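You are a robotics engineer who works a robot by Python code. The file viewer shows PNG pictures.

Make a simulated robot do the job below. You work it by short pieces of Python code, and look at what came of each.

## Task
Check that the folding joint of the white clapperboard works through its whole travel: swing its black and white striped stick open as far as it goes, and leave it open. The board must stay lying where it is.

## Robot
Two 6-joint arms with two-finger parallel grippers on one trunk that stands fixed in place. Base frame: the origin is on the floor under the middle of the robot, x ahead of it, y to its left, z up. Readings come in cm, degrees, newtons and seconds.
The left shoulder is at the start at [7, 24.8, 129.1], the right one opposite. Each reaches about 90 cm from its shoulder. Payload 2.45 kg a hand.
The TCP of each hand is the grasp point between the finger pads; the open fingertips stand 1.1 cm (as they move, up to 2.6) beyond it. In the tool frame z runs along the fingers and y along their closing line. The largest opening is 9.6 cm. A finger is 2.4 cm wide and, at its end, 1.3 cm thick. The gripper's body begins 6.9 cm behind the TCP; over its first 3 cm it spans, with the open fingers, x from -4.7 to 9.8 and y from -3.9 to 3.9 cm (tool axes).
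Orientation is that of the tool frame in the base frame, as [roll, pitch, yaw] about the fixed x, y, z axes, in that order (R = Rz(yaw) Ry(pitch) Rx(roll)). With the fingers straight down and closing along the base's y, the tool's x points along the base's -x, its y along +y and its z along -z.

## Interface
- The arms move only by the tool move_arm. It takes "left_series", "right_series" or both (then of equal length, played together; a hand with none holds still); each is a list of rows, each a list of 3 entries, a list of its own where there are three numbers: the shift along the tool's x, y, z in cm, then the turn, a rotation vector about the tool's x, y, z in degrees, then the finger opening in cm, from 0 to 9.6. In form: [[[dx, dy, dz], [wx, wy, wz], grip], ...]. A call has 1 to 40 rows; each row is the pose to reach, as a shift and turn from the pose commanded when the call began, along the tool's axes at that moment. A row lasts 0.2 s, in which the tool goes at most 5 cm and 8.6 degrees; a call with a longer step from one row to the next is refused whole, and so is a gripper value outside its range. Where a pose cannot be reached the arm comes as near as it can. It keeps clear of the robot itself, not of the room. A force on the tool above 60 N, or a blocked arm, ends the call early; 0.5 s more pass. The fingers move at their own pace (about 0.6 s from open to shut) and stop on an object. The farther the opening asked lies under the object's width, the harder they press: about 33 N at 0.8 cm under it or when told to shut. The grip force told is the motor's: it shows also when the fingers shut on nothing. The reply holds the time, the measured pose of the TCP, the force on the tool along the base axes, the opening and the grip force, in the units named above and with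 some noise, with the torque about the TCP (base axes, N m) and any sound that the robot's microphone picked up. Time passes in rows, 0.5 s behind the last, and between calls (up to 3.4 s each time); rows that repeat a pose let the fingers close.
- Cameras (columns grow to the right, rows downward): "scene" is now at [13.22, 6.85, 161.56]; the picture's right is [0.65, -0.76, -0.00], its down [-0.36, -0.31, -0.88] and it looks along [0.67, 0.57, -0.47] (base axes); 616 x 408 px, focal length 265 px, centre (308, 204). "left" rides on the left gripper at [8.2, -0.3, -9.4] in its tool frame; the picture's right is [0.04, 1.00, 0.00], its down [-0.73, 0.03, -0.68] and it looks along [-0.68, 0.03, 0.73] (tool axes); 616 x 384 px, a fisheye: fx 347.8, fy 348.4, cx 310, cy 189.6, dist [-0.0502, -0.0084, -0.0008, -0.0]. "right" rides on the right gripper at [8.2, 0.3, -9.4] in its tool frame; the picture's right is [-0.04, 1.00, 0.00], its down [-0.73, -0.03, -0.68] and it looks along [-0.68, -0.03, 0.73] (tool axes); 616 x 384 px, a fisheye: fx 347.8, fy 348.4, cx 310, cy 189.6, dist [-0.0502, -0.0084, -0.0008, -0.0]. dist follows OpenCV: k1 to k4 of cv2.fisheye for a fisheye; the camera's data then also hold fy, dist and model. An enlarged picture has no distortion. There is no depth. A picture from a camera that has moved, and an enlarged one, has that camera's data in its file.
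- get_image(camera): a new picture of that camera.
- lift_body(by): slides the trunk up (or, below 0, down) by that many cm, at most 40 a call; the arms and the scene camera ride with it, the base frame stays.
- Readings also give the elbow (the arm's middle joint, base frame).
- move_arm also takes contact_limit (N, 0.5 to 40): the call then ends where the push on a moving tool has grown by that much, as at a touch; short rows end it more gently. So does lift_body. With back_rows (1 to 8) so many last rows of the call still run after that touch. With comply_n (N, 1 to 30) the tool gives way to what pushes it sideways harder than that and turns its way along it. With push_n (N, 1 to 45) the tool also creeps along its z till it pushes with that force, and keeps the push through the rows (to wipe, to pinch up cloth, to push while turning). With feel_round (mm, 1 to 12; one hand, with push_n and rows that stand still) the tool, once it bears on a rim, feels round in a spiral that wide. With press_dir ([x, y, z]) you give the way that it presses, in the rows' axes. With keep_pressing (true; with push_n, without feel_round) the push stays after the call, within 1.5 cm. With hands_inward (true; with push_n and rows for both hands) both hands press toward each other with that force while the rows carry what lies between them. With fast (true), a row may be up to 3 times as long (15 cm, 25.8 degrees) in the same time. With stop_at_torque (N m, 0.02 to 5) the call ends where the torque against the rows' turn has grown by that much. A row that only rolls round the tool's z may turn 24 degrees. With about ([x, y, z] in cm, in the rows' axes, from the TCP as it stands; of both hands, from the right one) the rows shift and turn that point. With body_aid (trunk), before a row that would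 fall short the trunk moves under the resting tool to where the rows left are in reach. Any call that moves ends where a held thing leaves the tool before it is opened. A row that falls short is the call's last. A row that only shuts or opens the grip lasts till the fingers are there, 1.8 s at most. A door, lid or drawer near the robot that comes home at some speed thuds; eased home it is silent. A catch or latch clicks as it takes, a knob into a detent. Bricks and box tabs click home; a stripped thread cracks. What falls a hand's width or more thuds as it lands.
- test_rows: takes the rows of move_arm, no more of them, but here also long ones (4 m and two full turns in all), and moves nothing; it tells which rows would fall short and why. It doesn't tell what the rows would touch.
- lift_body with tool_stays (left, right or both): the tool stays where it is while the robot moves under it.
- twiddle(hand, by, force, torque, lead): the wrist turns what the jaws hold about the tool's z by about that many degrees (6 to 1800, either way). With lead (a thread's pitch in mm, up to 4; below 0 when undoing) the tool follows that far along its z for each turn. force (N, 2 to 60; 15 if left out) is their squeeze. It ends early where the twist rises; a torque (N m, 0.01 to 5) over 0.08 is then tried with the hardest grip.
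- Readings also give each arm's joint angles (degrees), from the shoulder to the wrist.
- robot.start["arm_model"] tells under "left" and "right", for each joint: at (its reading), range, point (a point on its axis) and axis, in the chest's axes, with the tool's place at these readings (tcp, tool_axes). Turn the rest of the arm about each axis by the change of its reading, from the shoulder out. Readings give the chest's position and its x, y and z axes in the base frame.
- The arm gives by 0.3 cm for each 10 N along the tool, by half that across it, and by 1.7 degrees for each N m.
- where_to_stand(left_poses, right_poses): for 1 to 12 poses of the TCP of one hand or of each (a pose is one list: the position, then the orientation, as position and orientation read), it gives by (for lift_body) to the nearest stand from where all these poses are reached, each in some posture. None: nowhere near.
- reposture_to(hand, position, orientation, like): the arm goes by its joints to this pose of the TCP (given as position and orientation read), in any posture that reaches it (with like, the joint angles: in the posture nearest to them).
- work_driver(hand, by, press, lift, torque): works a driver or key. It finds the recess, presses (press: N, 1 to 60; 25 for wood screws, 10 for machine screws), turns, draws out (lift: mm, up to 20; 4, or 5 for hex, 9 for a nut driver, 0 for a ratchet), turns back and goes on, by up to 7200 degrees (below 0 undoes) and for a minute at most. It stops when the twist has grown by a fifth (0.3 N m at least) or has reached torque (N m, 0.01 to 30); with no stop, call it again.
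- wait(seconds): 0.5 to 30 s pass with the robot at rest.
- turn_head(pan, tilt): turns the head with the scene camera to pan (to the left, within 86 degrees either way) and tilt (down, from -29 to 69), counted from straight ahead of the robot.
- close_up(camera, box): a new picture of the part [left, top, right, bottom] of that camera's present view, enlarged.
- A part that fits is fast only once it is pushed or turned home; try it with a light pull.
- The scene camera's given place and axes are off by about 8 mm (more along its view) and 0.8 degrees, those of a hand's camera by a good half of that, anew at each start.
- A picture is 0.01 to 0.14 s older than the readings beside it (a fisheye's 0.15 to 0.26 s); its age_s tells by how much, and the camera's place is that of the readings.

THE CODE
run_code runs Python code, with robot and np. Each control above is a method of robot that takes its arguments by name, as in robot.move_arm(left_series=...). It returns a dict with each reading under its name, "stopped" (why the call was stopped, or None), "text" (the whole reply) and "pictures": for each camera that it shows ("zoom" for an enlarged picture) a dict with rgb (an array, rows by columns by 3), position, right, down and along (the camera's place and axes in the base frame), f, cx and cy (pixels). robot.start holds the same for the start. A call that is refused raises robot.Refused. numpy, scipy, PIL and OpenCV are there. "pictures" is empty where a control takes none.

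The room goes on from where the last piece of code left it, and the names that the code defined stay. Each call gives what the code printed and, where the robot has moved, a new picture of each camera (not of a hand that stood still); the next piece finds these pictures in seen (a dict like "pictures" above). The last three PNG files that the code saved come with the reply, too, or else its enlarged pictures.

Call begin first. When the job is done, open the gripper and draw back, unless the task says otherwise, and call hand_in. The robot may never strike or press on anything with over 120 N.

Request:
begin()

```text
The code runs in /workdir/runs/start0.
t: 0.0
left_position: [26.96, 84.6, 136.59]
left_orientation: [-180.0, -0.1, -180.0]
left_force: [-0.1, -0.6, 0.2]
left_ft_torque: [-0.03, -0.02, 0.0]
left_grip_width: 9.62
left_grip_force: 0.2
left_joint angles: [165.5, 61.4, 0.0, 21.7, -64.5, -109.6, -60.1]
left_elbow: [14.61, 57.98, 145.78]
right_position: [67.96, -24.58, 118.94]
right_orientation: [-179.9, 0.1, 180.0]
right_force: [0.2, -0.2, 0.5]
right_ft_torque: [-0.02, 0.04, -0.03]
right_grip_width: 9.59
right_grip_force: 0.1
right_joint angles: [129.2, 0.2, 0.0, 64.7, -0.1, -64.2, -0.1]
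right_elbow: [38.23, -24.91, 150.49]
trunk travel left (down, up): [-77.5, 6.5]
chest position: [0.41, 0.2, 129.05]
chest axes: [[1.0, 0.0, -0.0033], [0.0, 1.0, -0.0022], [0.0033, 0.0022, 1.0]]
head pan, tilt: [40.2, 28.0]
at 0 s; pictures: scene, right, left
```

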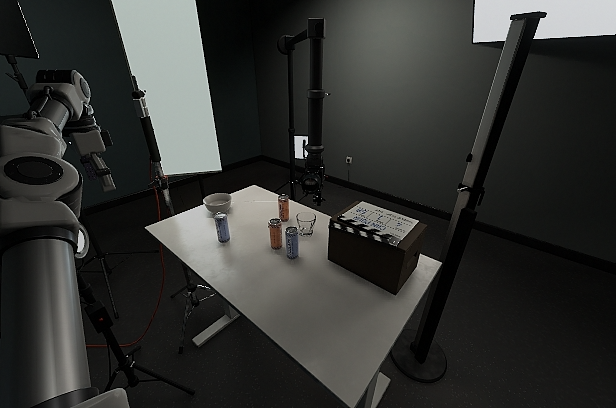

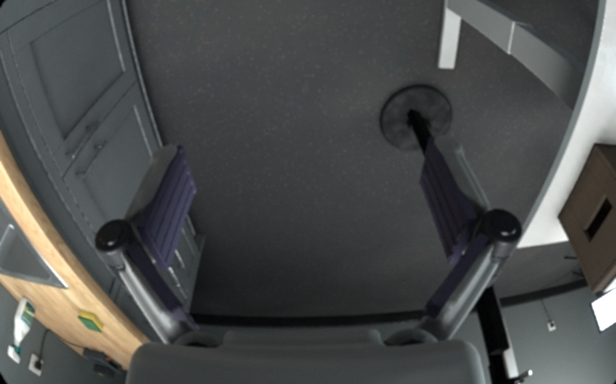

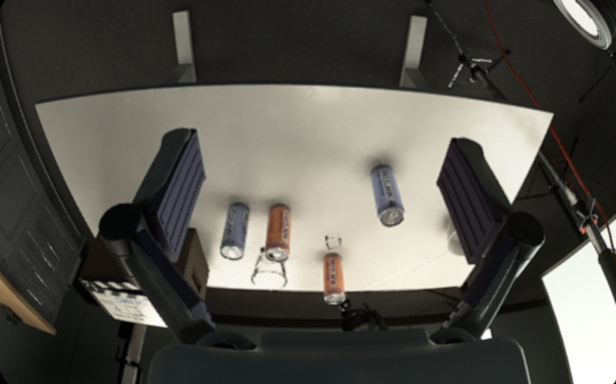

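```python
print(robot.start.keys())
for k,v in robot.start['pictures'].items():
    print(k,{a:b for a,b in v.items() if a!='rgb'})
print(robot.start['arm_model'])
r=robot.close_up(camera='scene',box=[310,180,450,300])
print(r['text'])
r=robot.close_up(camera='scene',box=[260,0,580,300])
```

```text
dict_keys(['stopped', 'text', 't', 'left_position', 'left_orientation', 'left_force', 'left_ft_torque', 'left_grip_width', 'left_grip_force', 'left_joint angles', 'left_elbow', 'right_position', 'right_orientation', 'right_force', 'right_ft_torque', 'right_grip_width', 'right_grip_force', 'right_joint angles', 'right_elbow', 'trunk travel left (down, up)', 'chest position', 'chest axes', 'head pan, tilt', 'pictures', 'arm_model'])
scene {'position': array([ 13.22,   6.85, 161.56]), 'right': array([ 6.453e-01, -7.639e-01, -4.000e-04]), 'down': array([-0.3617, -0.3051, -0.881 ]), 'along': array([ 0.6728,  0.5687, -0.4732]), 'f': 265.1, 'cx': 308.0, 'cy': 204.0, 'age_s': 0.05}
right {'position': array([ 59.61, -24.36, 128.25]), 'right': array([ 0.0387,  0.9993, -0.0013]), 'down': array([ 0.733 , -0.0275,  0.6797]), 'along': array([ 0.6791, -0.0273, -0.7335]), 'f': 347.8, 'cx': 310.0, 'cy': 189.6, 'fy': 348.4, 'dist': array([-0.0502, -0.0084, -0.0008, -0.    ]), 'model': 'fisheye', 'age_s': 0.166}
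left {'position': array([ 18.97,  84.23, 145.91]), 'right': array([-0.0392,  0.9992, -0.0014]), 'down': array([0.7346, 0.0298, 0.6779]), 'along': array([ 0.6774,  0.0255, -0.7351]), 'f': 347.8, 'cx': 310.0, 'cy': 189.6, 'fy': 348.4, 'dist': array([-0.0502, -0.0084, -0.0008, -0.    ]), 'model': 'fisheye', 'age_s': 0.182}
{'left': {'at': [165.5, 61.39, 0.0, 21.67, -64.5, -109.56, -60.1], 'range': [[-66.0, 170.0], [-23.0, 147.0], [0.0, 0.0], [2.0, 144.0], [-164.0, 164.0], [-115.0, 115.0], [-172.0, 172.0]], 'point': [[6.57, 17.3, 0.09], [6.57, 24.53, 0.1], [7.9, 34.42, 5.36], [14.02, 57.49, 16.85], [16.02, 66.61, 21.5], [25.92, 83.85, 28.73], [25.96, 83.88, 23.23]], 'axis': [[0.0, -1.0, -0.0022], [-0.969, -0.0006, 0.2471], [0.0, 0.0, 0.0], [-0.2169, 0.4808, -0.8496], [-0.4678, -0.8151, -0.3418], [0.8667, -0.4988, 0.0031], [-0.0064, -0.0049, 1.0]], 'slides': [False, False, False, False, False, False, False], 'tcp': [26.05, 83.96, 8.07], 'tool_axes': [[-1.0, 0.0004, -0.0064], [0.0003, 1.0, 0.0049], [0.0064, 0.0049, -1.0]]}, 'right': {'at': [129.18, 0.17, 0.0, 64.73, -0.05, -64.19, -0.09], 'range': [[-66.0, 170.0], [-23.0, 147.0], [0.0, 0.0], [2.0, 144.0], [-164.0, 164.0], [-115.0, 115.0], [-172.0, 172.0]], 'point': [[6.57, -17.88, 0.01], [6.57, -25.11, -0.01], [15.28, -25.16, 7.14], [37.58, -25.27, 21.44], [47.91, -25.29, 19.97], [67.03, -25.29, 10.91], [67.08, -25.28, 5.41]], 'axis': [[0.0, -1.0, -0.0022], [0.6344, 0.0017, -0.773], [0.0, 0.0, 0.0], [0.0023, 1.0, 0.0041], [0.9037, -0.0003, -0.4282], [-0.0019, -1.0, -0.0032], [0.008, 0.0032, -1.0]], 'slides': [False, False, False, False, False, False, False], 'tcp': [67.2, -25.23, -9.75], 'tool_axes': [[-1.0, 0.0003, -0.008], [0.0003, 1.0, 0.0032], [0.008, 0.0032, -1.0]]}}
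3.40 times; it has an f, cx and cy of its own
at 0 s; pictures: 002_zoom.png, 003_zoom.png
```

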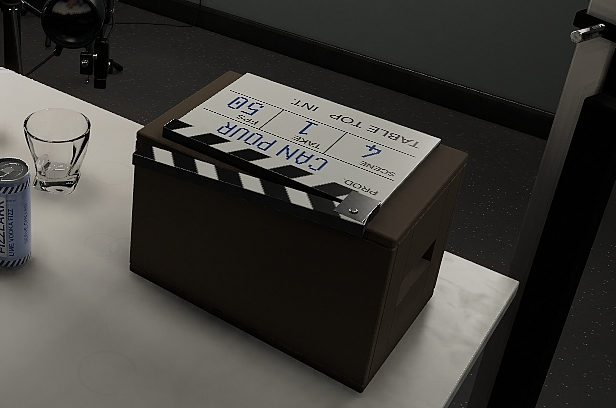

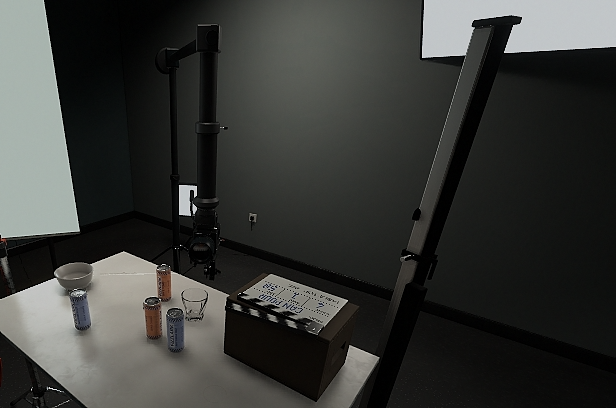

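```python
import cv2
from scipy.spatial.transform import Rotation as Rot
from PIL import Image
np.set_printoptions(precision=2,suppress=True)
def ray(p,u,v):
    if p.get('model')=='fisheye':
        K=np.array([[p['f'],0,p['cx']],[0,p['fy'],p['cy']],[0,0,1.]])
        x,y=cv2.fisheye.undistortPoints(np.array([[[u,v]]],float),K,np.array(p['dist'],float))[0,0]
    else:
        x=(u-p['cx'])/p['f']; y=(v-p['cy'])/p.get('fy',p['f'])
    d=x*np.array(p['right'])+y*np.array(p['down'])+np.array(p['along'])
    return np.array(p['position'],float),d/np.linalg.norm(d)
def onz(p,u,v,z):
    o,d=ray(p,u,v); return o+d*(z-o[2])/d[2]
def tri(*rs):
    A=np.zeros((3,3));b=np.zeros(3)
    for o,d in rs:
        M=np.eye(3)-np.outer(d,d);A+=M;b+=M@o
    x=np.linalg.solve(A,b)
    return x,[float(np.linalg.norm(np.cross(x-o,d))) for o,d in rs]
def proj(p,X):
    X=np.array(X,float)-p['position']
    c=np.array([X@p['right'],X@p['down'],X@p['along']])
    if p.get('model')=='fisheye':
        K=np.array([[p['f'],0,p['cx']],[0,p['fy'],p['cy']],[0,0,1.]])
        return cv2.fisheye.distortPoints(np.array([[c[:2]/c[2]]]),K,np.array(p['dist'],float))[0,0]
    return np.array([p['cx']+p['f']*c[0]/c[2],p['cy']+p.get('fy',p['f'])*c[1]/c[2]])
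S0=robot.start['pictures']
zs=robot.close_up(camera='scene',box=[322,190,432,262])['pictures']['zoom']
zl=robot.close_up(camera='left',box=[60,230,220,340])['pictures']['zoom']
print({a:b for a,b in zs.items() if a!='rgb'},zs['rgb'].shape)
print({a:b for a,b in zl.items() if a!='rgb'},zl['rgb'].shape)
print(tri(ray(S0['scene'],275,221),ray(S0['left'],277,254)))
print(tri(ray(S0['scene'],291,230),ray(S0['left'],232,252)))
print(tri(ray(S0['scene'],145,227),ray(S0['left'],553,113)))
```

```text
{'position': array([ 13.22,   6.85, 161.56]), 'right': array([ 0.65, -0.76, -0.  ]), 'down': array([-0.36, -0.31, -0.88]), 'along': array([ 0.67,  0.57, -0.47]), 'f': 1484.5, 'cx': -78.4, 'cy': 80.8, 'age_s': 0.05} (408, 616, 3)
{'position': array([ 18.97,  84.23, 145.91]), 'right': array([-0.04,  1.  , -0.  ]), 'down': array([0.73, 0.03, 0.68]), 'along': array([ 0.68,  0.03, -0.74]), 'f': 806.8, 'cx': 831.4, 'cy': 9.9, 'age_s': 0.182} (616, 616, 3)
(array([ 77.57,  79.51, 102.09]), [0.2959887980324661, 0.29598879803244577])
(array([ 77.35,  69.86, 102.03]), [0.5060199360279697, 0.5060199360279711])
(array([ 45.49, 140.26,  89.14]), [0.01981221863442151, 0.019812218634389714])
at 0 s; pictures: 004_zoom.png, 005_zoom.png
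```

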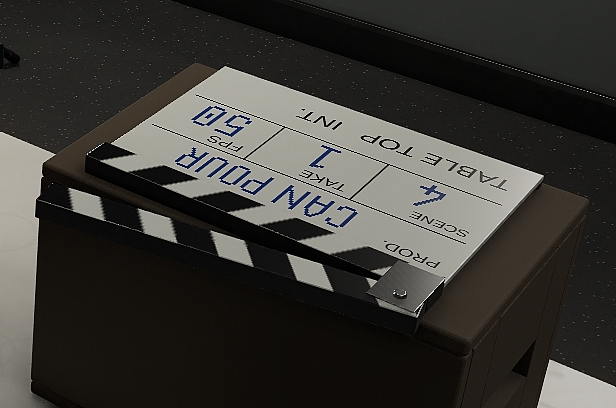

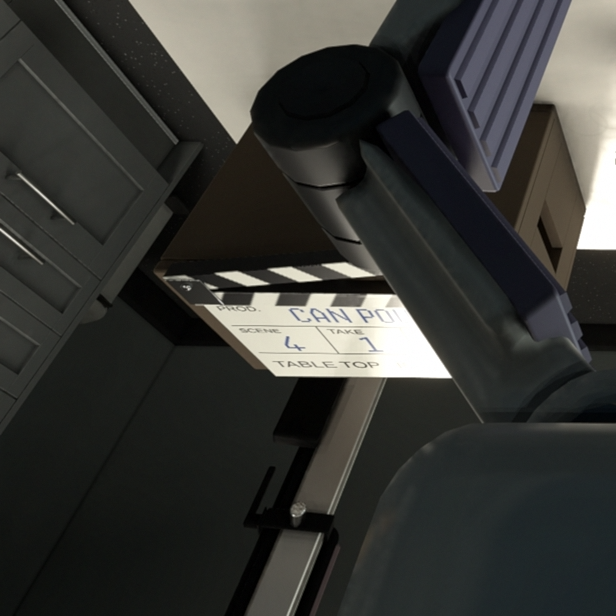

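```python
print('pivot',tri(ray(zs,400,292),ray(zl,186,286)))
print('far right',tri(ray(zs,543,175),ray(zl,275,376)))
print('box corner',tri(ray(zs,470,345),ray(zl,157,268)))
for z in [108,109,110,111,112]:
    print(z,[onz(zs,*uv,z) for uv in [(400,292),(543,175),(225,66),(87,154),(37,198),(45,184),(470,345),(588,198),(196,63)]])
print('pole knob',tri(ray(S0['scene'],462,189),ray(zl,297,510)))
r=robot.turn_head(pan=20,tilt=28)
print(r['text'])
```

```text
pivot (array([ 85.28,  31.07, 110.43]), [0.7299194083906169, 0.7299194083906053])
far right (array([105.19,  29.84, 109.59]), [0.8304563393618773, 0.8304563393618984])
box corner (array([ 86.17,  26.84, 108.26]), [0.7949847151711563, 0.7949847151711427])
108 [array([ 87.41,  31.82, 108.  ]), array([106.32,  30.08, 108.  ]), array([106.42,  54.77, 108.  ]), array([ 88.57,  55.42, 108.  ]), array([ 81.74,  54.73, 108.  ]), array([ 83.5 ,  55.35, 108.  ]), array([ 85.2 ,  26.59, 108.  ]), array([105.35,  26.75, 108.  ]), array([105.41,  56.76, 108.  ])]
109 [array([ 86.03,  31.35, 109.  ]), array([104.58,  29.65, 109.  ]), array([104.68,  53.88, 109.  ]), array([ 87.16,  54.51, 109.  ]), array([ 80.46,  53.84, 109.  ]), array([ 82.18,  54.45, 109.  ]), array([ 83.85,  26.22, 109.  ]), array([103.63,  26.38, 109.  ]), array([103.69,  55.83, 109.  ])]
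110 [array([ 84.64,  30.89, 110.  ]), array([102.84,  29.21, 110.  ]), array([102.94,  52.98, 110.  ]), array([ 85.75,  53.61, 110.  ]), array([ 79.18,  52.94, 110.  ]), array([ 80.87,  53.54, 110.  ]), array([ 82.51,  25.85, 110.  ]), array([101.91,  26.  , 110.  ]), array([101.97,  54.89, 110.  ])]
111 [array([ 83.26,  30.42, 111.  ]), array([101.1 ,  28.78, 111.  ]), array([101.2 ,  52.09, 111.  ]), array([ 84.35,  52.7 , 111.  ]), array([ 77.9 ,  52.05, 111.  ]), array([ 79.56,  52.63, 111.  ]), array([ 81.16,  25.48, 111.  ]), array([100.19,  25.63, 111.  ]), array([100.24,  53.96, 111.  ])]
112 [array([ 81.87,  29.96, 112.  ]), array([ 99.36,  28.35, 112.  ]), array([ 99.46,  51.19, 112.  ]), array([ 82.94,  51.79, 112.  ]), array([ 76.62,  51.15, 112.  ]), array([ 78.25,  51.73, 112.  ]), array([ 79.82,  25.11, 112.  ]), array([ 98.47,  25.26, 112.  ]), array([ 98.52,  53.03, 112.  ])]
pole knob (array([133.58,  22.94, 114.35]), [0.4941909346479047, 0.49419093464788094])
t: 1.2
left_position: [26.94, 84.6, 136.54]
left_orientation: [-179.9, -0.2, -180.0]
left_force: [-0.9, 0.5, 0.0]
left_ft_torque: [-0.01, -0.03, -0.01]
left_grip_width: 9.62
left_grip_force: 0.0
left_joint angles: [165.2, 61.4, 0.0, 21.4, -64.4, -109.6, -60.3]
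left_elbow: [14.55, 57.73, 145.55]
right_position: [67.97, -24.59, 118.97]
right_orientation: [-179.9, 0.0, 180.0]
right_force: [-0.1, -0.1, 0.0]
right_ft_torque: [-0.03, 0.0, 0.01]
right_grip_width: 9.59
right_grip_force: 0.0
right_joint angles: [129.1, 0.2, 0.0, 64.6, -0.1, -64.4, -0.1]
right_elbow: [38.23, -24.91, 150.49]
trunk travel left (down, up): [-77.5, 6.5]
chest position: [0.41, 0.2, 129.05]
chest axes: [[1.0, 0.0, -0.0034], [0.0, 1.0, -0.0022], [0.0034, 0.0022, 1.0]]
head pan, tilt: [20.1, 28.0]
at 1 s; pictures: scene
```

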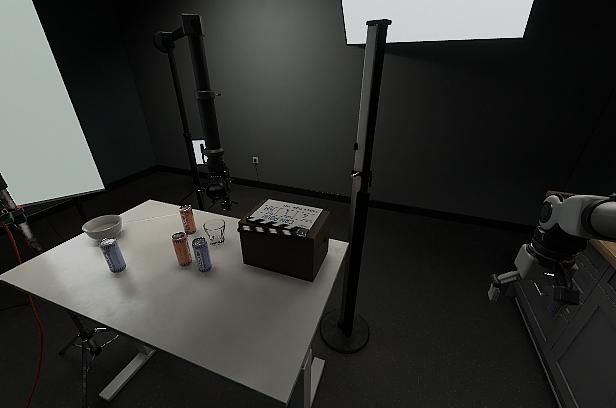

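```python
S1=dict(seen)
print('pole base',onz(S1['scene'],345,330,2),onz(S0['scene'],419,357,2),onz(S0['right'],415,117,2))
print('table corners',[onz(S1['scene'],*uv,89.2) for uv in [(349,242),(287,403),(0,275),(159,199)]])
print('hanging',tri(ray(S0['scene'],312,182),ray(S0['left'],352,320)))
print('glass',onz(S0['scene'],305,232,89.2))
state={}
def upd(r):
    for k,v in r.items():
        if k not in('pictures','text'): state[k]=v
    return r
upd(r)
def Rof(o): return Rot.from_euler('xyz',o,degrees=True)
def pose(h='left'): return np.array(state[h+'_position'],float),Rof(state[h+'_orientation'])
cmd={'left':pose('left'),'right':pose('right')}
def rows_for(h,poses,grips):
    p0,R0=cmd[h]
    return [[list(map(float,R0.inv().apply(p-p0))),list(map(float,(R0.inv()*R).as_rotvec(degrees=True))),float(g)] for (p,R),g in zip(poses,grips)]
def interp(a,b,step=3.0,ang=6.0,n=None):
    p0,R0=a;p1,R1=b
    p1=np.array(p1,float)
    w=(R0.inv()*R1).as_rotvec()
    if n is None: n=int(max(1,np.ceil(np.linalg.norm(p1-p0)/step),np.ceil(np.degrees(np.linalg.norm(w))/ang)))
    return [(p0+(p1-p0)*(i/n),R0*Rot.from_rotvec(w*i/n)) for i in range(1,n+1)]
def brief(r,h='left'):
    print('t',r['t'],'stop',r['stopped'],'pos',r[h+'_position'],'ori',r[h+'_orientation'],'F',r[h+'_force'],'T',r[h+'_ft_torque'],'grip',r[h+'_grip_width'],r[h+'_grip_force'],'q',r[h+'_joint angles'],'elbow',r[h+'_elbow'])
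def run(h,ps,g,**kw):
    gs=g if hasattr(g,'__len__') else [g]*len(ps)
    r=upd(robot.move_arm(**{h+'_series':rows_for(h,ps,gs)},**kw))
    if r['stopped'] is None and np.linalg.norm(pose(h)[0]-ps[-1][0])<0.6: cmd[h]=ps[-1]
    else:
        cmd[h]=pose(h); print(r['text'])
    brief(r,h); return r
def go(h,p,R,g,step=3.0,ang=6.0,**kw):
    return run(h,interp(cmd[h],(p,R),step,ang),g,**kw)
def test(h,ps,g=9.6):
    r=robot.test_rows(**{h+'_series':rows_for(h,ps,[g]*len(ps))}); print(r['text']); return r
Rdown=Rof([180,0,180])
test('left',interp(cmd['left'],([62,44,128],Rdown)))
```

```text
pole base [133.87  20.47   2.  ] [132.54  18.67   2.  ] [135.38  18.11   2.  ]
table corners [array([113.64,  19.87,  89.2 ]), array([44.78, 19.99, 89.2 ]), array([ 46.61, 141.3 ,  89.2 ]), array([116.84, 135.64,  89.2 ])]
hanging (array([131.08, 103.56,  93.6 ]), [1.5683147877475174, 1.5683147877475727])
glass [93.38 76.51 89.2 ]
left hand would fall short: row 1, 2, 3, 4, 5, 6, 7, 8, 9, 10, 11, 12, 13, 14 (row 1: joint 1 at its end (1 is at the shoulder); short by 1.1 cm and 0.0 degrees; another posture of the arm reaches the last pose; with body_aid the robot looks for a place from which the rows are in reach)
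at 1 s; pictures: scene
```

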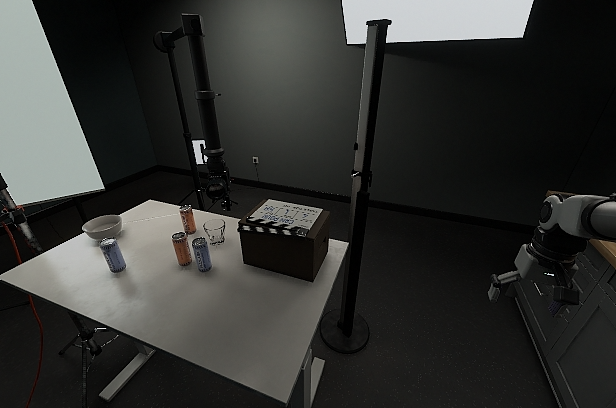

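```python
from scipy.optimize import least_squares
AM=robot.start['arm_model']
def fk(h,q,dz=0,full=False):
    m=AM[h];R=np.eye(3);t=np.zeros(3);pts=[]
    for i in range(7):
        a=np.array(m['axis'][i]);p=np.array(m['point'][i])
        pts.append(R@p+t)
        if np.linalg.norm(a)<.5: continue
        Ri=Rot.from_rotvec(a/np.linalg.norm(a)*np.radians(q[i]-m['at'][i])).as_matrix()
        t=R@(p-Ri@p)+t;R=R@Ri
    C=np.array(state['chest axes']).T;c=np.array(state['chest position'])+[0,0,dz]
    P=C@(R@np.array(m['tcp'])+t)+c
    RR=Rot.from_matrix(C@R@np.array(m['tool_axes']).T)
    if full: return P,RR,[C@p+c for p in pts]
    return P,RR
idx=[0,1,3,4,5,6]
def ik(h,p,R,q0,dz=0):
    rg=np.array(AM[h]['range'])[idx]
    def f(x):
        q=np.zeros(7);q[idx]=x
        P,RR=fk(h,q,dz)
        return np.r_[P-p,(RR.inv()*R).as_rotvec(degrees=True)*.5]
    s=least_squares(f,np.clip(np.array(q0,float)[idx],rg[:,0]+.1,rg[:,1]-.1),bounds=(rg[:,0],rg[:,1]),max_nfev=60)
    q=np.zeros(7);q[idx]=s.x
    return q,float(np.linalg.norm(s.fun))
def allik(h,p,R,dz=0,n=20):
    rg=np.array(AM[h]['range']);out=[];rs=np.random.RandomState(0)
    for i in range(n):
        q,e=ik(h,np.array(p,float),R,rs.uniform(rg[:,0],rg[:,1]),dz)
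        if e<.1 and not any(np.abs(q-o).max()<2 for o in out): out.append(q)
    return out
print(fk('left',state['left_joint angles'])[0])
for p in [[62,44,128],[58,42,130],[50,70,136]]:
    for q in allik('left',p,Rdown): print(p,q,fk('left',q,full=True)[2][3])
```

```text
[ 26.46  84.21 136.79]
[62, 44, 128] [140.31  20.98   0.    64.5  163.39  74.51 170.79] [ 31.77  38.19 154.1 ]
[62, 44, 128] [140.33  21.     0.    64.52 -16.63 -74.51  -9.2 ] [ 31.76  38.2  154.11]
[58, 42, 130] [148.94  21.08   0.    76.19 -18.9  -71.93  -5.18] [ 27.73  38.25 157.52]
[50, 70, 136] [139.02  42.7    0.    26.87 148.52 101.44 141.89] [ 27.43  50.22 147.9 ]
[50, 70, 136] [ 139.08   42.72    0.     26.95  -31.52 -101.41  -38.09] [ 27.41  50.23 147.91]
at 1 s; pictures: none, as the robot has not moved
```

```python
q0=np.array(state['left_joint angles']);q1=np.array([140.33,21,0,64.52,-16.63,-74.51,-9.2])
for s in np.linspace(0,1,7):
    P,R=fk('left',q0+(q1-q0)*s);print(P,R.as_euler('xyz',degrees=True))
r=upd(robot.reposture_to(hand='left',position=[62,44,128],orientation=[180,0,180],like=list(q1)))
brief(r);cmd['left']=(np.array([62.,44,128]),Rdown)
```

```text
[ 26.46  84.21 136.79] [179.88   0.06 179.98]
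[ 34.64  80.72 139.87] [174.86   1.91 177.87]
[ 42.68  75.39 141.12] [172.31   3.5  175.9 ]
[ 49.93  68.57 140.39] [172.07   4.47 174.69]
[ 55.82  60.73 137.75] [173.75   4.42 174.79]
[ 59.92  52.37 133.48] [176.71   3.02 176.52]
[ 62.  44. 128.] [ 180.     -0.01 -180.  ]
t 3.9 stop None pos [61.93, 43.98, 128.09] ori [180.0, 0.0, -179.9] F [-0.5, -0.5, -0.2] T [0.0, 0.0, 0.0] grip 9.62 0.0 q [141.9, 21.2, 0.0, 66.6, -17.3, -73.8, -8.4] elbow [30.97, 38.34, 154.62]
at 4 s; pictures: scene, left
```

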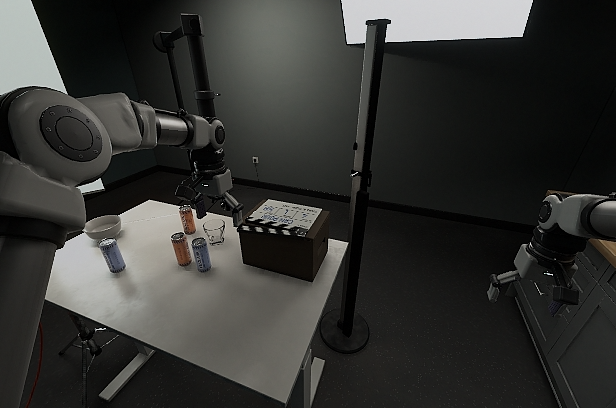

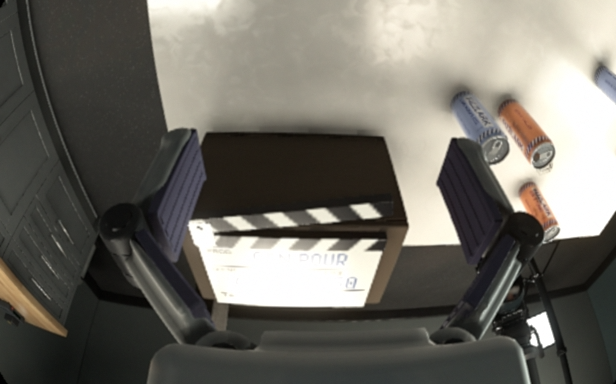

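```python
zA=robot.close_up(camera='left',box=[175,160,425,320])['pictures']['zoom']
print(zA['rgb'].shape)
go('left',[70,42,121],Rdown,9.6)
zB=robot.close_up(camera='left',box=[130,130,490,330])['pictures']['zoom']
```

```text
(616, 616, 3)
t 5.4 stop None pos [70.08, 41.96, 121.13] ori [180.0, -0.1, -180.0] F [-0.1, -0.2, -0.5] T [0.01, -0.03, 0.0] grip 9.62 0.0 q [122.7, 16.0, 0.0, 44.6, -8.8, -77.1, -11.5] elbow [39.2, 34.84, 146.03]
at 5 s; pictures: scene, left, 012_zoom.png, 014_zoom.png
```

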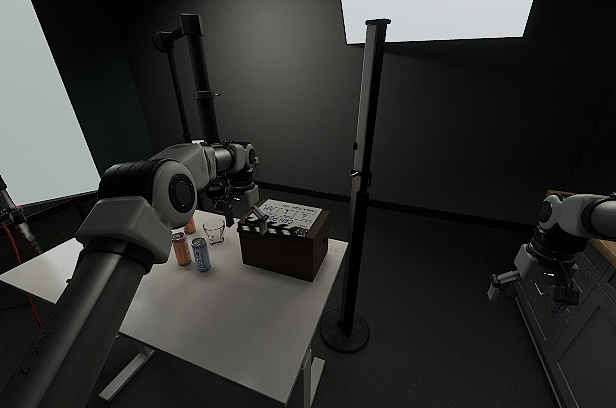

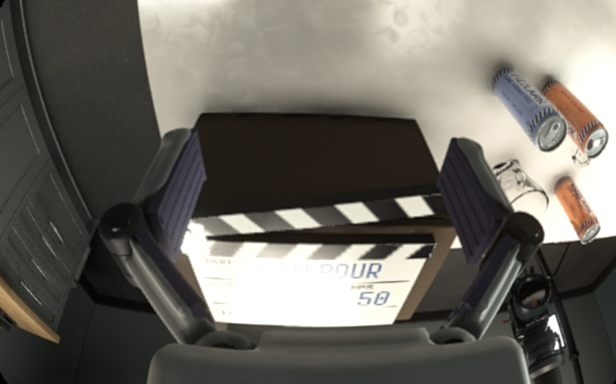

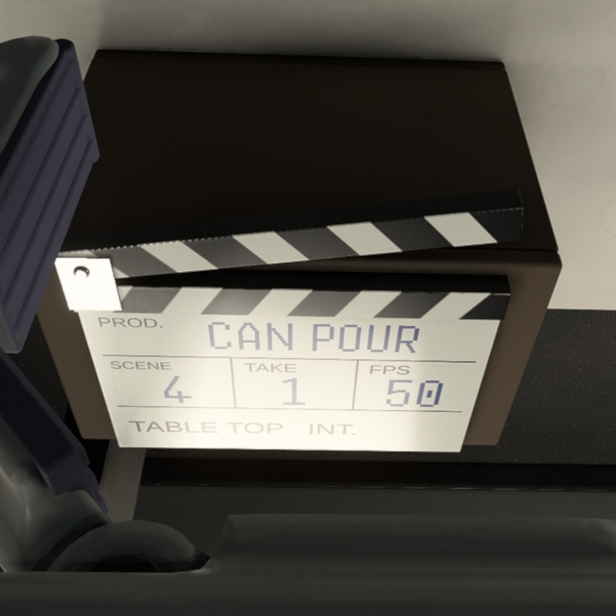

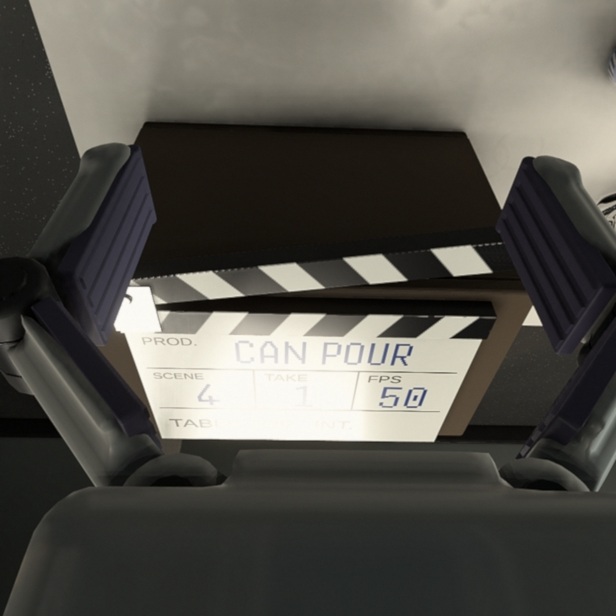

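```python
go('left',[68,33,121],Rdown,9.6)
zC=robot.close_up(camera='left',box=[220,140,500,330])['pictures']['zoom']
go('left',[68,51,121],Rdown,9.6)
zD=robot.close_up(camera='left',box=[140,140,420,330])['pictures']['zoom']
```

```text
t 6.8 stop None pos [68.0, 32.98, 120.91] ori [179.9, 0.0, -180.0] F [-0.1, 0.2, 0.4] T [-0.01, 0.02, 0.03] grip 9.62 0.1 q [130.2, 8.4, 0.0, 61.8, -5.9, -68.0, -4.1] elbow [37.28, 30.81, 150.72]
t 8.4 stop None pos [68.12, 51.14, 120.96] ori [-179.8, -0.2, -179.9] F [-0.1, 0.9, 0.0] T [-0.02, 0.01, 0.0] grip 9.62 0.1 q [120.4, 24.1, 0.0, 36.9, -11.9, -81.4, -19.1] elbow [38.37, 39.8, 143.79]
at 8 s; pictures: scene, left, 017_zoom.png, 019_zoom.png
```

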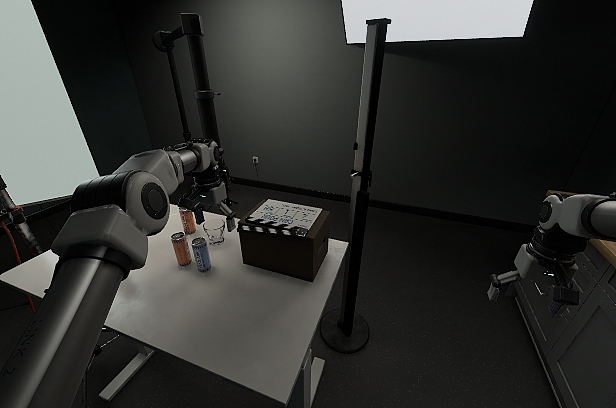

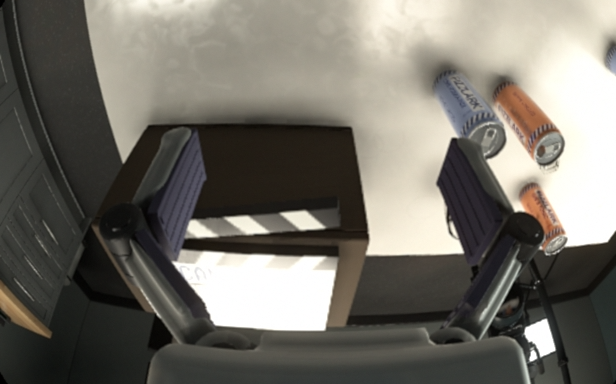

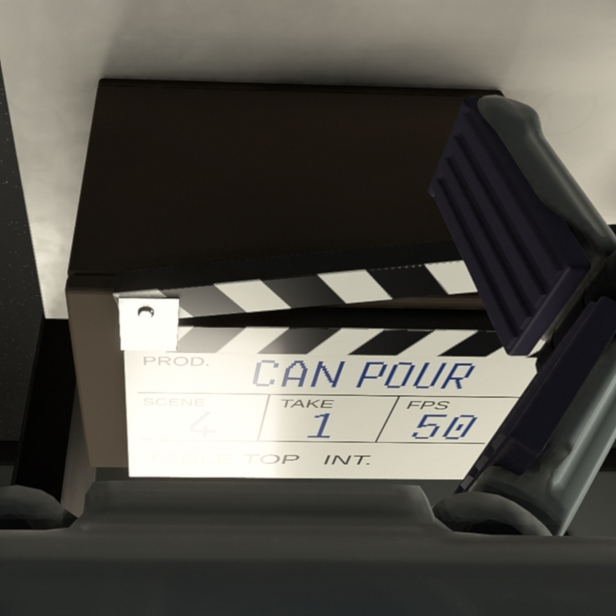

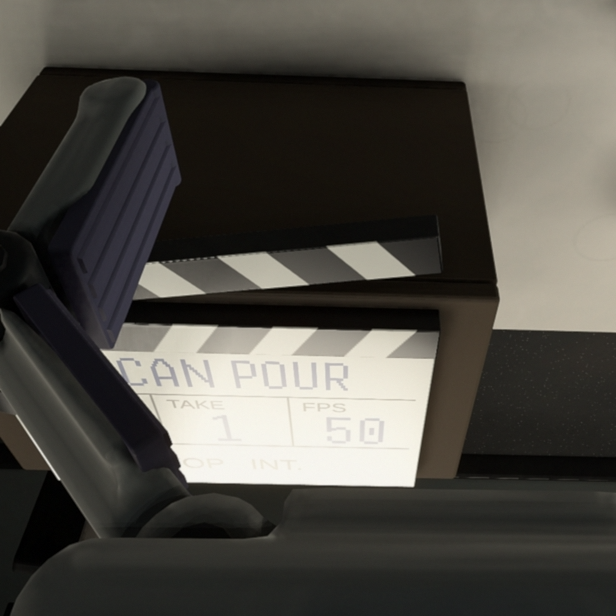

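```python
F={
'pivot':[(zA,82,271),(zC,146,312),(zs,400,292)],
'plate_in':[(zA,122,310),(zC,178,350),(zB,162,332),(zs,394,265)],
'stripe4 outer L':[(zA,424,217),(zB,427,250),(zC,425,264),(zD,326,246)],
'stripe3 outer L':[(zA,327,226),(zB,343,258),(zC,317,274),(zD,217,255)],
'stripe3 inner R':[(zA,402,251),(zB,407,281),(zC,397,298),(zD,307,284)],
'stripe4 inner R':[(zA,498,242),(zB,490,273),(zD,414,275)],
'tip inner top':[(zA,522,239),(zD,441,273)],
'tip outer top':[(zA,523,208),(zD,440,237),(zs,37,198)],
'tip outer bot':[(zA,518,191),(zD,436,214),(zs,36,214)],
'bar tip top':[(zA,510,293),(zB,496,318),(zD,439,331),(zs,87,154)],
'board far L':[(zA,461,451),(zB,436,441),(zD,415,486),(zs,225,66)],
'board far R':[(zA,119,446),(zB,163,438),(zC,131,476),(zs,543,175)],
'box top L':[(zA,560,263),(zD,498,296),(zs,44,164)],
'box top R':[(zC,67,286),(zs,470,347)],
'box bot L':[(zA,503,62),(zB,465,132),(zC,501,90),(zD,465,82)],
'box bot R':[(zA,97,50),(zB,146,123),(zC,100,79),(zD,44,68)],
}
for k,v in F.items():
    a=[ray(*x) for x in v if x[0] is not zs];b=[ray(*x) for x in v]
    x,e=tri(*b)
    print(k,x,np.array(e), tri(*a)[0] if len(a)>1 else '')
```

```text
pivot [ 86.57  31.52 109.53] [0.4  0.59 0.76] [ 84.9   31.95 111.36]
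plate_in [ 89.58  33.19 109.81] [0.34 0.64 0.64 1.37] [ 88.02  33.6  111.49]
stripe4 outer L [ 86.7   49.72 105.35] [0.93 1.79 1.87 0.91] [ 86.7   49.72 105.35]
stripe3 outer L [ 87.66  43.7  105.43] [1.14 1.83 2.05 1.  ] [ 87.66  43.7  105.43]
stripe3 inner R [ 89.28  48.63 105.91] [0.95 1.81 1.86 0.92] [ 89.28  48.63 105.91]
stripe4 inner R [ 82.14  53.22 111.26] [0.17 0.08 0.09] [ 82.14  53.22 111.26]
tip inner top [ 81.19  54.24 111.87] [0.14 0.14] [ 81.19  54.24 111.87]
tip outer top [ 82.35  54.89 108.18] [0.3  0.52 0.51] [ 79.78  54.12 111.11]
tip outer bot [ 82.09  54.76 107.02] [0.35 0.44 0.46] [ 79.53  54.   110.07]
bar tip top [ 88.21  55.32 109.32] [0.13 0.67 0.54 0.96] [ 85.96  54.65 111.44]
board far L [106.29  55.15 109.44] [0.26 0.74 0.52 1.36] [103.45  54.75 111.24]
board far R [106.33  30.39 109.41] [0.27 0.66 0.59 1.31] [104.1   30.98 110.93]
box top L [ 88.77  58.9  106.34] [0.27 0.55 0.59] [ 85.36  57.64 109.64]
box top R [ 88.55  27.3  106.12] [0.61 0.61] 
box bot L [85.86 57.96 89.12] [0.06 0.1  0.19 0.15] [85.86 57.96 89.12]
box bot R [85.86 27.65 89.45] [0.09 0.14 0.08 0.07] [85.86 27.65 89.45]
at 8 s; pictures: none, as the robot has not moved
```

```python
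F={
's5 outer L':[(zA,424,217),(zB,427,250),(zD,326,246)],
's4 outer L':[(zA,327,226),(zB,343,258),(zC,425,264),(zD,217,255)],
's3 outer L':[(zA,232,236),(zB,259,267),(zC,317,274)],
's4 inner R':[(zA,402,251),(zB,407,281),(zD,307,284)],
's3 inner R':[(zA,308,260),(zB,328,288),(zC,397,298),(zD,202,294)],
's5 inner R':[(zA,498,242),(zB,490,273),(zD,414,275)],
'take div':[(zA,356,361),(zB,364,372),(zC,397,397),(zD,288,399)],
'scene div':[(zA,231,358),(zB,253,370),(zC,269,394)],
}
for k,v in F.items():
    x,e=tri(*[ray(*x) for x in v]);print(k,x,np.array(e))
zt=111.3
for n,u in dict(pivot=(82,271),tipin=(522,239),tipout=(523,208),bar=(510,293),barR=(122,287),farL=(461,451),farR=(119,446)).items(): print(n,onz(zA,*u,zt))
def Rzx(z,x):
    z=np.array(z,float);z/=np.linalg.norm(z);x=np.array(x,float);x-=z*(x@z);x/=np.linalg.norm(x)
    return Rot.from_matrix(np.c_[x,np.cross(z,x),z])
def obs(cam,tgt,off=28):
    d=np.array(tgt,float)-cam;az=np.arctan2(d[1],d[0]);el=np.arctan2(d[2],np.hypot(d[0],d[1]))-np.radians(off)
    hdir=np.array([np.cos(az),np.sin(az),0])
    R=Rzx(hdir*np.cos(el)+[0,0,np.sin(el)],-hdir+[0,0,-1e-3])
    return np.array(cam)-R.apply([8.2,.3,-9.4]),R
for cam in [[66,-4,134],[64,-2,133],[68,-6,132]]:
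    p,R=obs(np.array(cam,float),[85,40,110]);print(p,R.as_euler('xyz',degrees=True),ik('right',p,R,state['right_joint angles']))
    test('right',interp(cmd['right'],(p,R)))
```

```text
s5 outer L [ 80.72  49.32 111.  ] [0.15 0.07 0.08]
s4 outer L [ 81.37  44.59 111.1 ] [0.09 0.11 0.1  0.09]
s3 outer L [ 82.48  39.86 110.88] [0.07 0.13 0.07]
s4 inner R [ 82.7   48.45 111.51] [0.14 0.09 0.06]
s3 inner R [ 83.36  43.77 111.59] [0.09 0.18 0.18 0.14]
s5 inner R [ 82.14  53.22 111.26] [0.17 0.08 0.09]
take div [ 93.72  46.95 110.61] [0.17 0.4  0.25 0.17]
scene div [ 93.7   39.17 110.56] [0.05 0.18 0.14]
pivot [ 84.92  31.94 111.3 ]
tipin [ 81.6  54.4 111.3]
tipout [ 79.42  54.   111.3 ]
bar [ 85.86  54.64 111.3 ]
barR [ 86.16  33.83 111.3 ]
farL [103.12  54.64 111.3 ]
farR [103.3   31.12 111.3 ]
[ 71.08   7.02 131.09] [-180.     35.4  -113.36] (array([130.15, -20.14,   0.  ,  46.98,  44.37, -62.26, -63.05]), 2.344995174007423e-10)
right hand would fall short: row 11, 12, 13 (row 11: the arm would meet the robot's body; short by 1.7 cm and 4.0 degrees; the last pose is in reach with the trunk moved by -10.0 cm; with body_aid the robot looks for a place from which the rows are in reach)
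[ 69.7    8.74 130.19] [-180.     35.9  -116.57] (array([133.55, -23.  ,   0.  ,  54.01,  48.29, -57.16, -62.81]), 0.10674944338018814)
right hand would fall short: row 8, 9, 10, 11, 12 (row 8: the arm would meet the robot's body; short by 1.0 cm and 2.0 degrees; no clear posture reaches the last pose from here; with body_aid the robot looks for a place from which the rows are in reach)
[ 72.53   5.38 129.61] [-180.     37.84 -110.28] (array([126.76, -17.43,   0.  ,  45.15,  45.93, -62.74, -69.04]), 6.005571008922954e-11)
every row is in reach
at 8 s; pictures: scene
```

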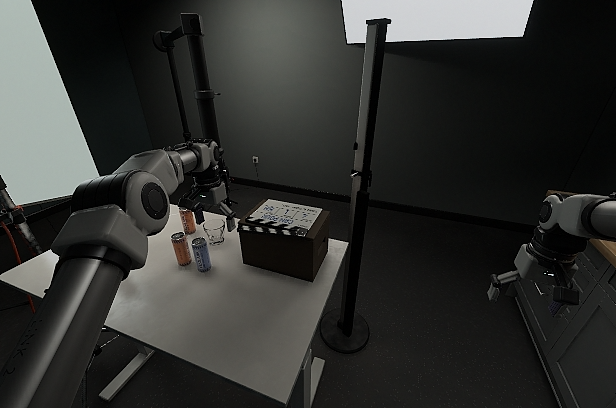

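```python
p,R=obs(np.array([69,-7,131.]),[85,40,110])
go('right',p,R,9.6)
zR0=robot.close_up(camera='right',box=[190,0,430,170])['pictures']['zoom']
piv=np.array([84.9,31.9,111.2])
def hand_pose(a,r=20.3,tilt=30,off=0.0,g=6.0,dz=0,lean=0):
    # a: direction of the stick from the pivot (deg); off: gap from the far pad to the stick's inner edge
    u=np.array([np.cos(np.radians(a)),np.sin(np.radians(a)),0]);n=np.array([u[1],-u[0],0]);up=np.array([0,0,1.])
    t=np.radians(tilt);z=np.sin(t)*n-np.cos(t)*up;yf=np.cos(t)*n+np.sin(t)*up
    R=Rot.from_rotvec(yf*np.radians(lean))*Rzx(z,u);z=R.apply([0,0,1])
    C=piv+r*u+(1.25+off)*n+up*dz
    return C-g/2*yf-0.9*z,R
q=np.array(state['left_joint angles'])
for a,t in [(101.5,30),(110,28),(120,24),(135,15),(150,5),(165,0),(180,0),(200,0),(220,0),(240,0),(260,0)]:
    p,R=hand_pose(a,tilt=t);q,e=ik('left',p,R,q);print(a,t,p,q,round(e,2))
```

```text
t 12.6 stop None pos [73.0, 4.25, 128.93] ori [-179.7, 39.1, -108.7] F [0.1, -0.1, -0.6] T [-0.01, -0.02, -0.02] grip 9.59 0.1 q [127.5, -15.9, 0.0, 48.3, 48.1, -61.9, -74.1] elbow [37.76, -14.48, 148.76]
101.5 30 [ 79.09  51.43 110.48] [ 109.21   23.      0.     40.81   -2.01  -37.46 -101.  ] 0.0
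110 28 [ 76.25  50.35 110.59] [115.95  22.55   0.    54.28 -15.48 -32.49 -81.81] 0.0
120 24 [ 73.14  48.55 110.8 ] [120.52  21.13   0.    62.86 -25.9  -34.37 -61.86] 0.0
135 15 [ 69.22  44.92 111.29] [123.81  18.35   0.    67.67 -25.09 -43.91 -44.98] 0.0
150 5 [ 66.41  40.48 111.84] [125.32  16.03   0.    69.2  -16.14 -52.6  -33.89] 0.0
165 0 [ 64.84  35.46 112.1 ] [127.29  12.63   0.    73.69  -9.45 -53.23 -19.42] 0.0
180 0 [ 64.6   30.15 112.1 ] [128.17   6.57   0.    76.74  -5.14 -51.28  -1.95] 0.0
200 0 [ 66.42  23.31 112.1 ] [125.71  -1.56   0.    71.72   1.17 -53.91  20.58] 0.0
220 0 [ 70.47  17.51 112.1 ] [118.28  -7.1    0.    55.03   3.8  -63.04  44.55] 0.0
240 0 [ 76.27  13.44 112.1 ] [ 97.81  -9.24   0.    10.41   1.28 -86.11  69.1 ] 0.95
260 0 [ 83.1  11.6 112.1] [ 97.49  -9.78   0.    10.41   1.32 -79.13  89.63] 6.65
at 13 s; pictures: scene, right, 026_zoom.png
```

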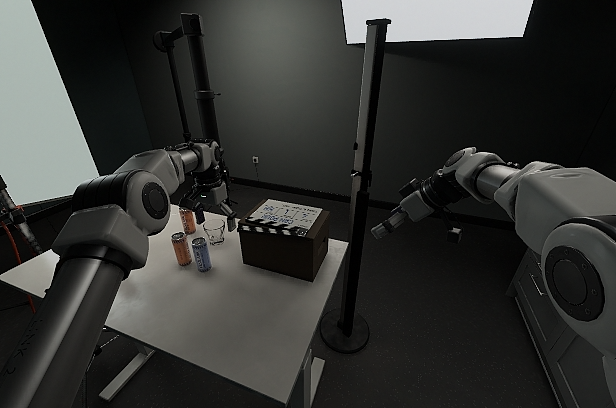

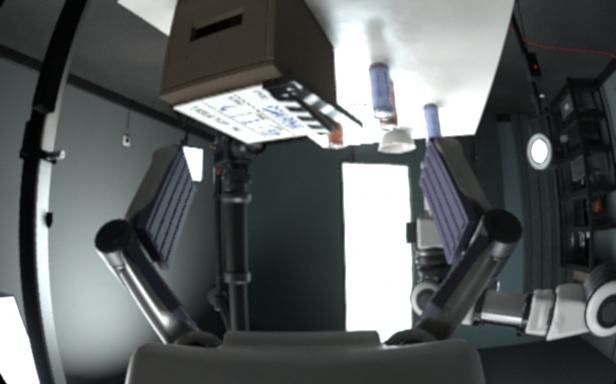

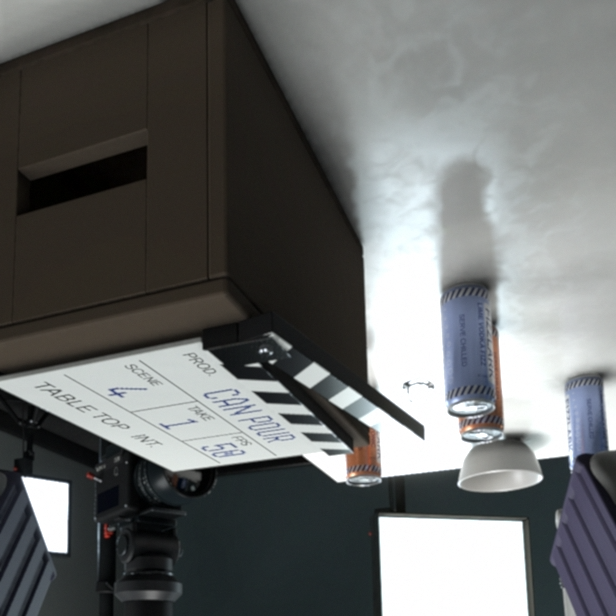

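```python
def topview(p,z=111.2,x0=58,x1=108,y0=14,y1=62,s=16):
    xs=np.arange(x1,x0,-1/s);ys=np.arange(y1,y0,-1/s)
    X,Y=np.meshgrid(xs,ys,indexing='ij')
    D=np.stack([X,Y,np.full_like(X,z)],-1)-p['position']
    w=D@p['along'];u=p['cx']+p['f']*(D@p['right'])/w;v=p['cy']+p['f']*(D@p['down'])/w
    im=cv2.remap(np.ascontiguousarray(p['rgb']),u.astype('f4'),v.astype('f4'),cv2.INTER_CUBIC)
    return im
def save(im,n): Image.fromarray(np.ascontiguousarray(im)).save(n)
zR=robot.close_up(camera='right',box=[165,60,375,170])['pictures']['zoom']
zH=robot.close_up(camera='right',box=[250,65,320,120])['pictures']['zoom']
save(zR['rgb'],'a.png');save(zH['rgb'][::-1,::-1],'b.png');save(np.hstack([topview(zR),topview(zA)]),'c.png')
print(tri(ray(zR0,267,352),ray(zA,82,271),ray(zC,146,312)))
print(tri(ray(zR0,424,438),ray(zA,523,208),ray(zD,440,237)))
print(tri(ray(zR0,175,471),ray(zA,461,451),ray(zD,415,486)))
```

```text
(array([ 85.34,  31.89, 111.14]), [0.22209248880568486, 0.1636177530191174, 0.08740782223211346])
(array([ 80.48,  54.3 , 110.5 ]), [0.12646407412738125, 0.20258070087130983, 0.09305250252550841])
(array([105.58,  55.07, 110.24]), [0.14083529449304236, 0.2299620461226404, 0.10725740151987348])
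at 13 s; pictures: a.png, b.png, c.png
```

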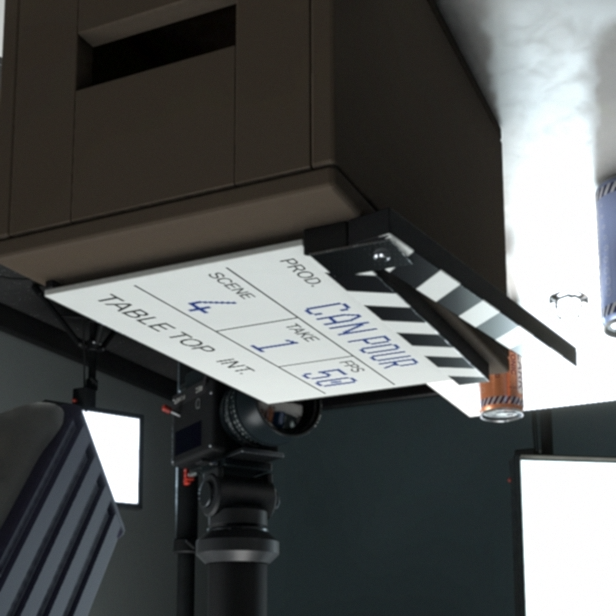

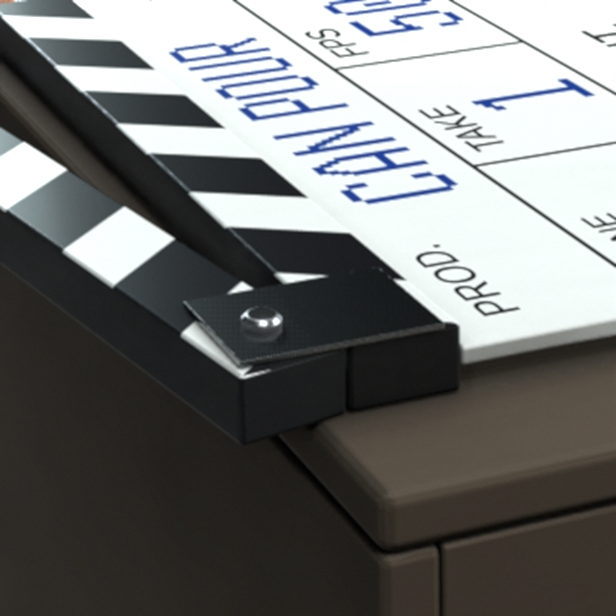

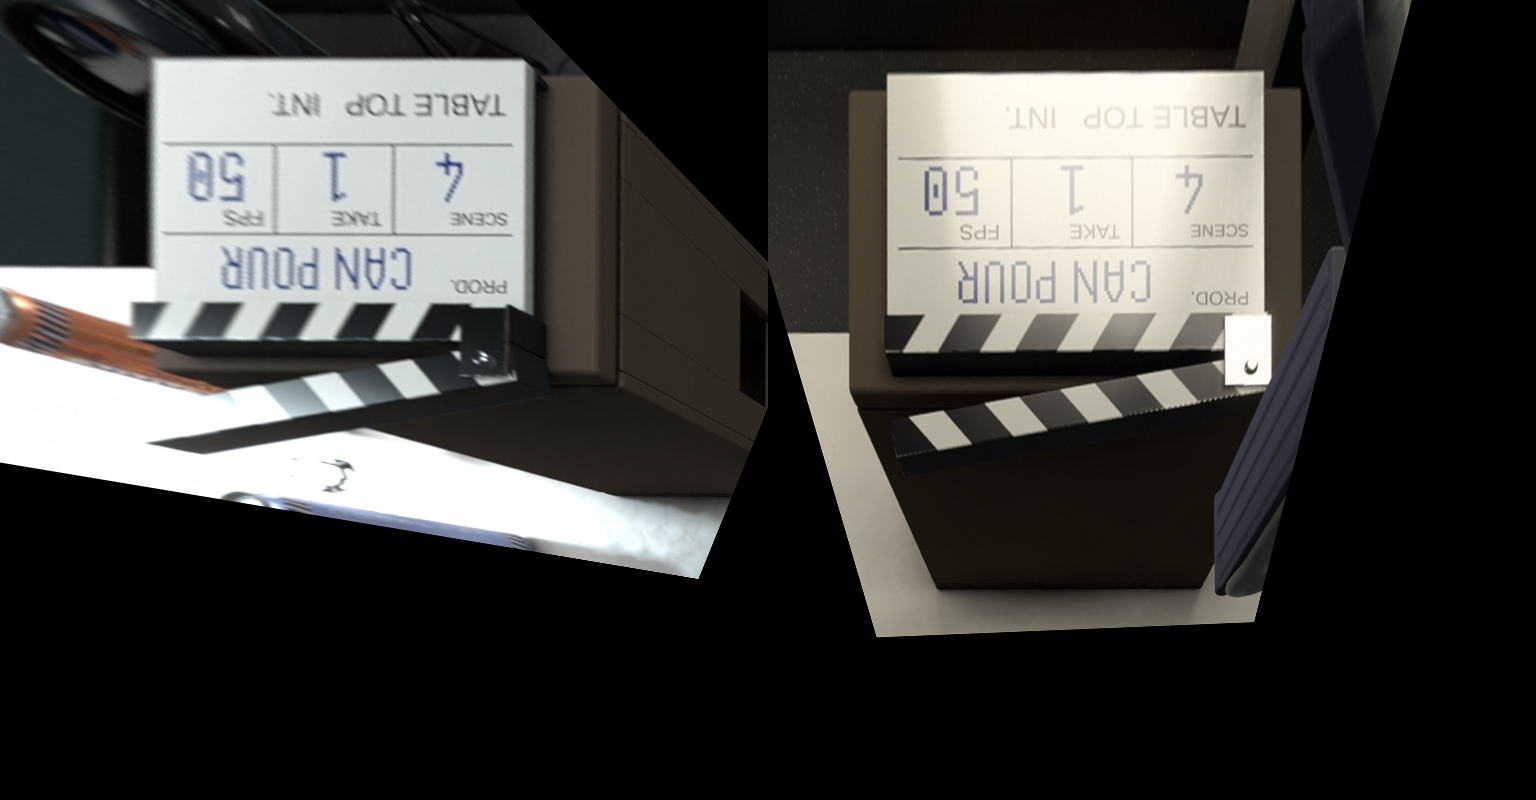

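```python
piv=np.array([85.35,31.9,110.8])
p,R=hand_pose(100.7,r=20.3,tilt=30,off=0.6)
pre=p-7*R.apply([0,0,1]);print(p,pre)
ps=interp(cmd['left'],(pre+[0,0,1],R))
test('left',ps)
run('left',ps,6.0)
zE=robot.close_up(camera='left',box=[170,60,450,340])['pictures']['zoom']
```

```text
[ 80.4   51.62 110.08] [ 76.96  50.97 116.14]
every row is in reach
t 15.8 stop None pos [77.02, 51.02, 117.17] ori [150.0, 0.0, 100.7] F [-0.5, -1.0, -0.3] T [0.06, -0.01, 0.01] grip 6.02 0.1 q [122.2, 24.2, 0.0, 53.3, -9.7, -37.2, -97.3] elbow [37.64, 40.21, 144.89]
at 16 s; pictures: scene, left, 032_zoom.png
```

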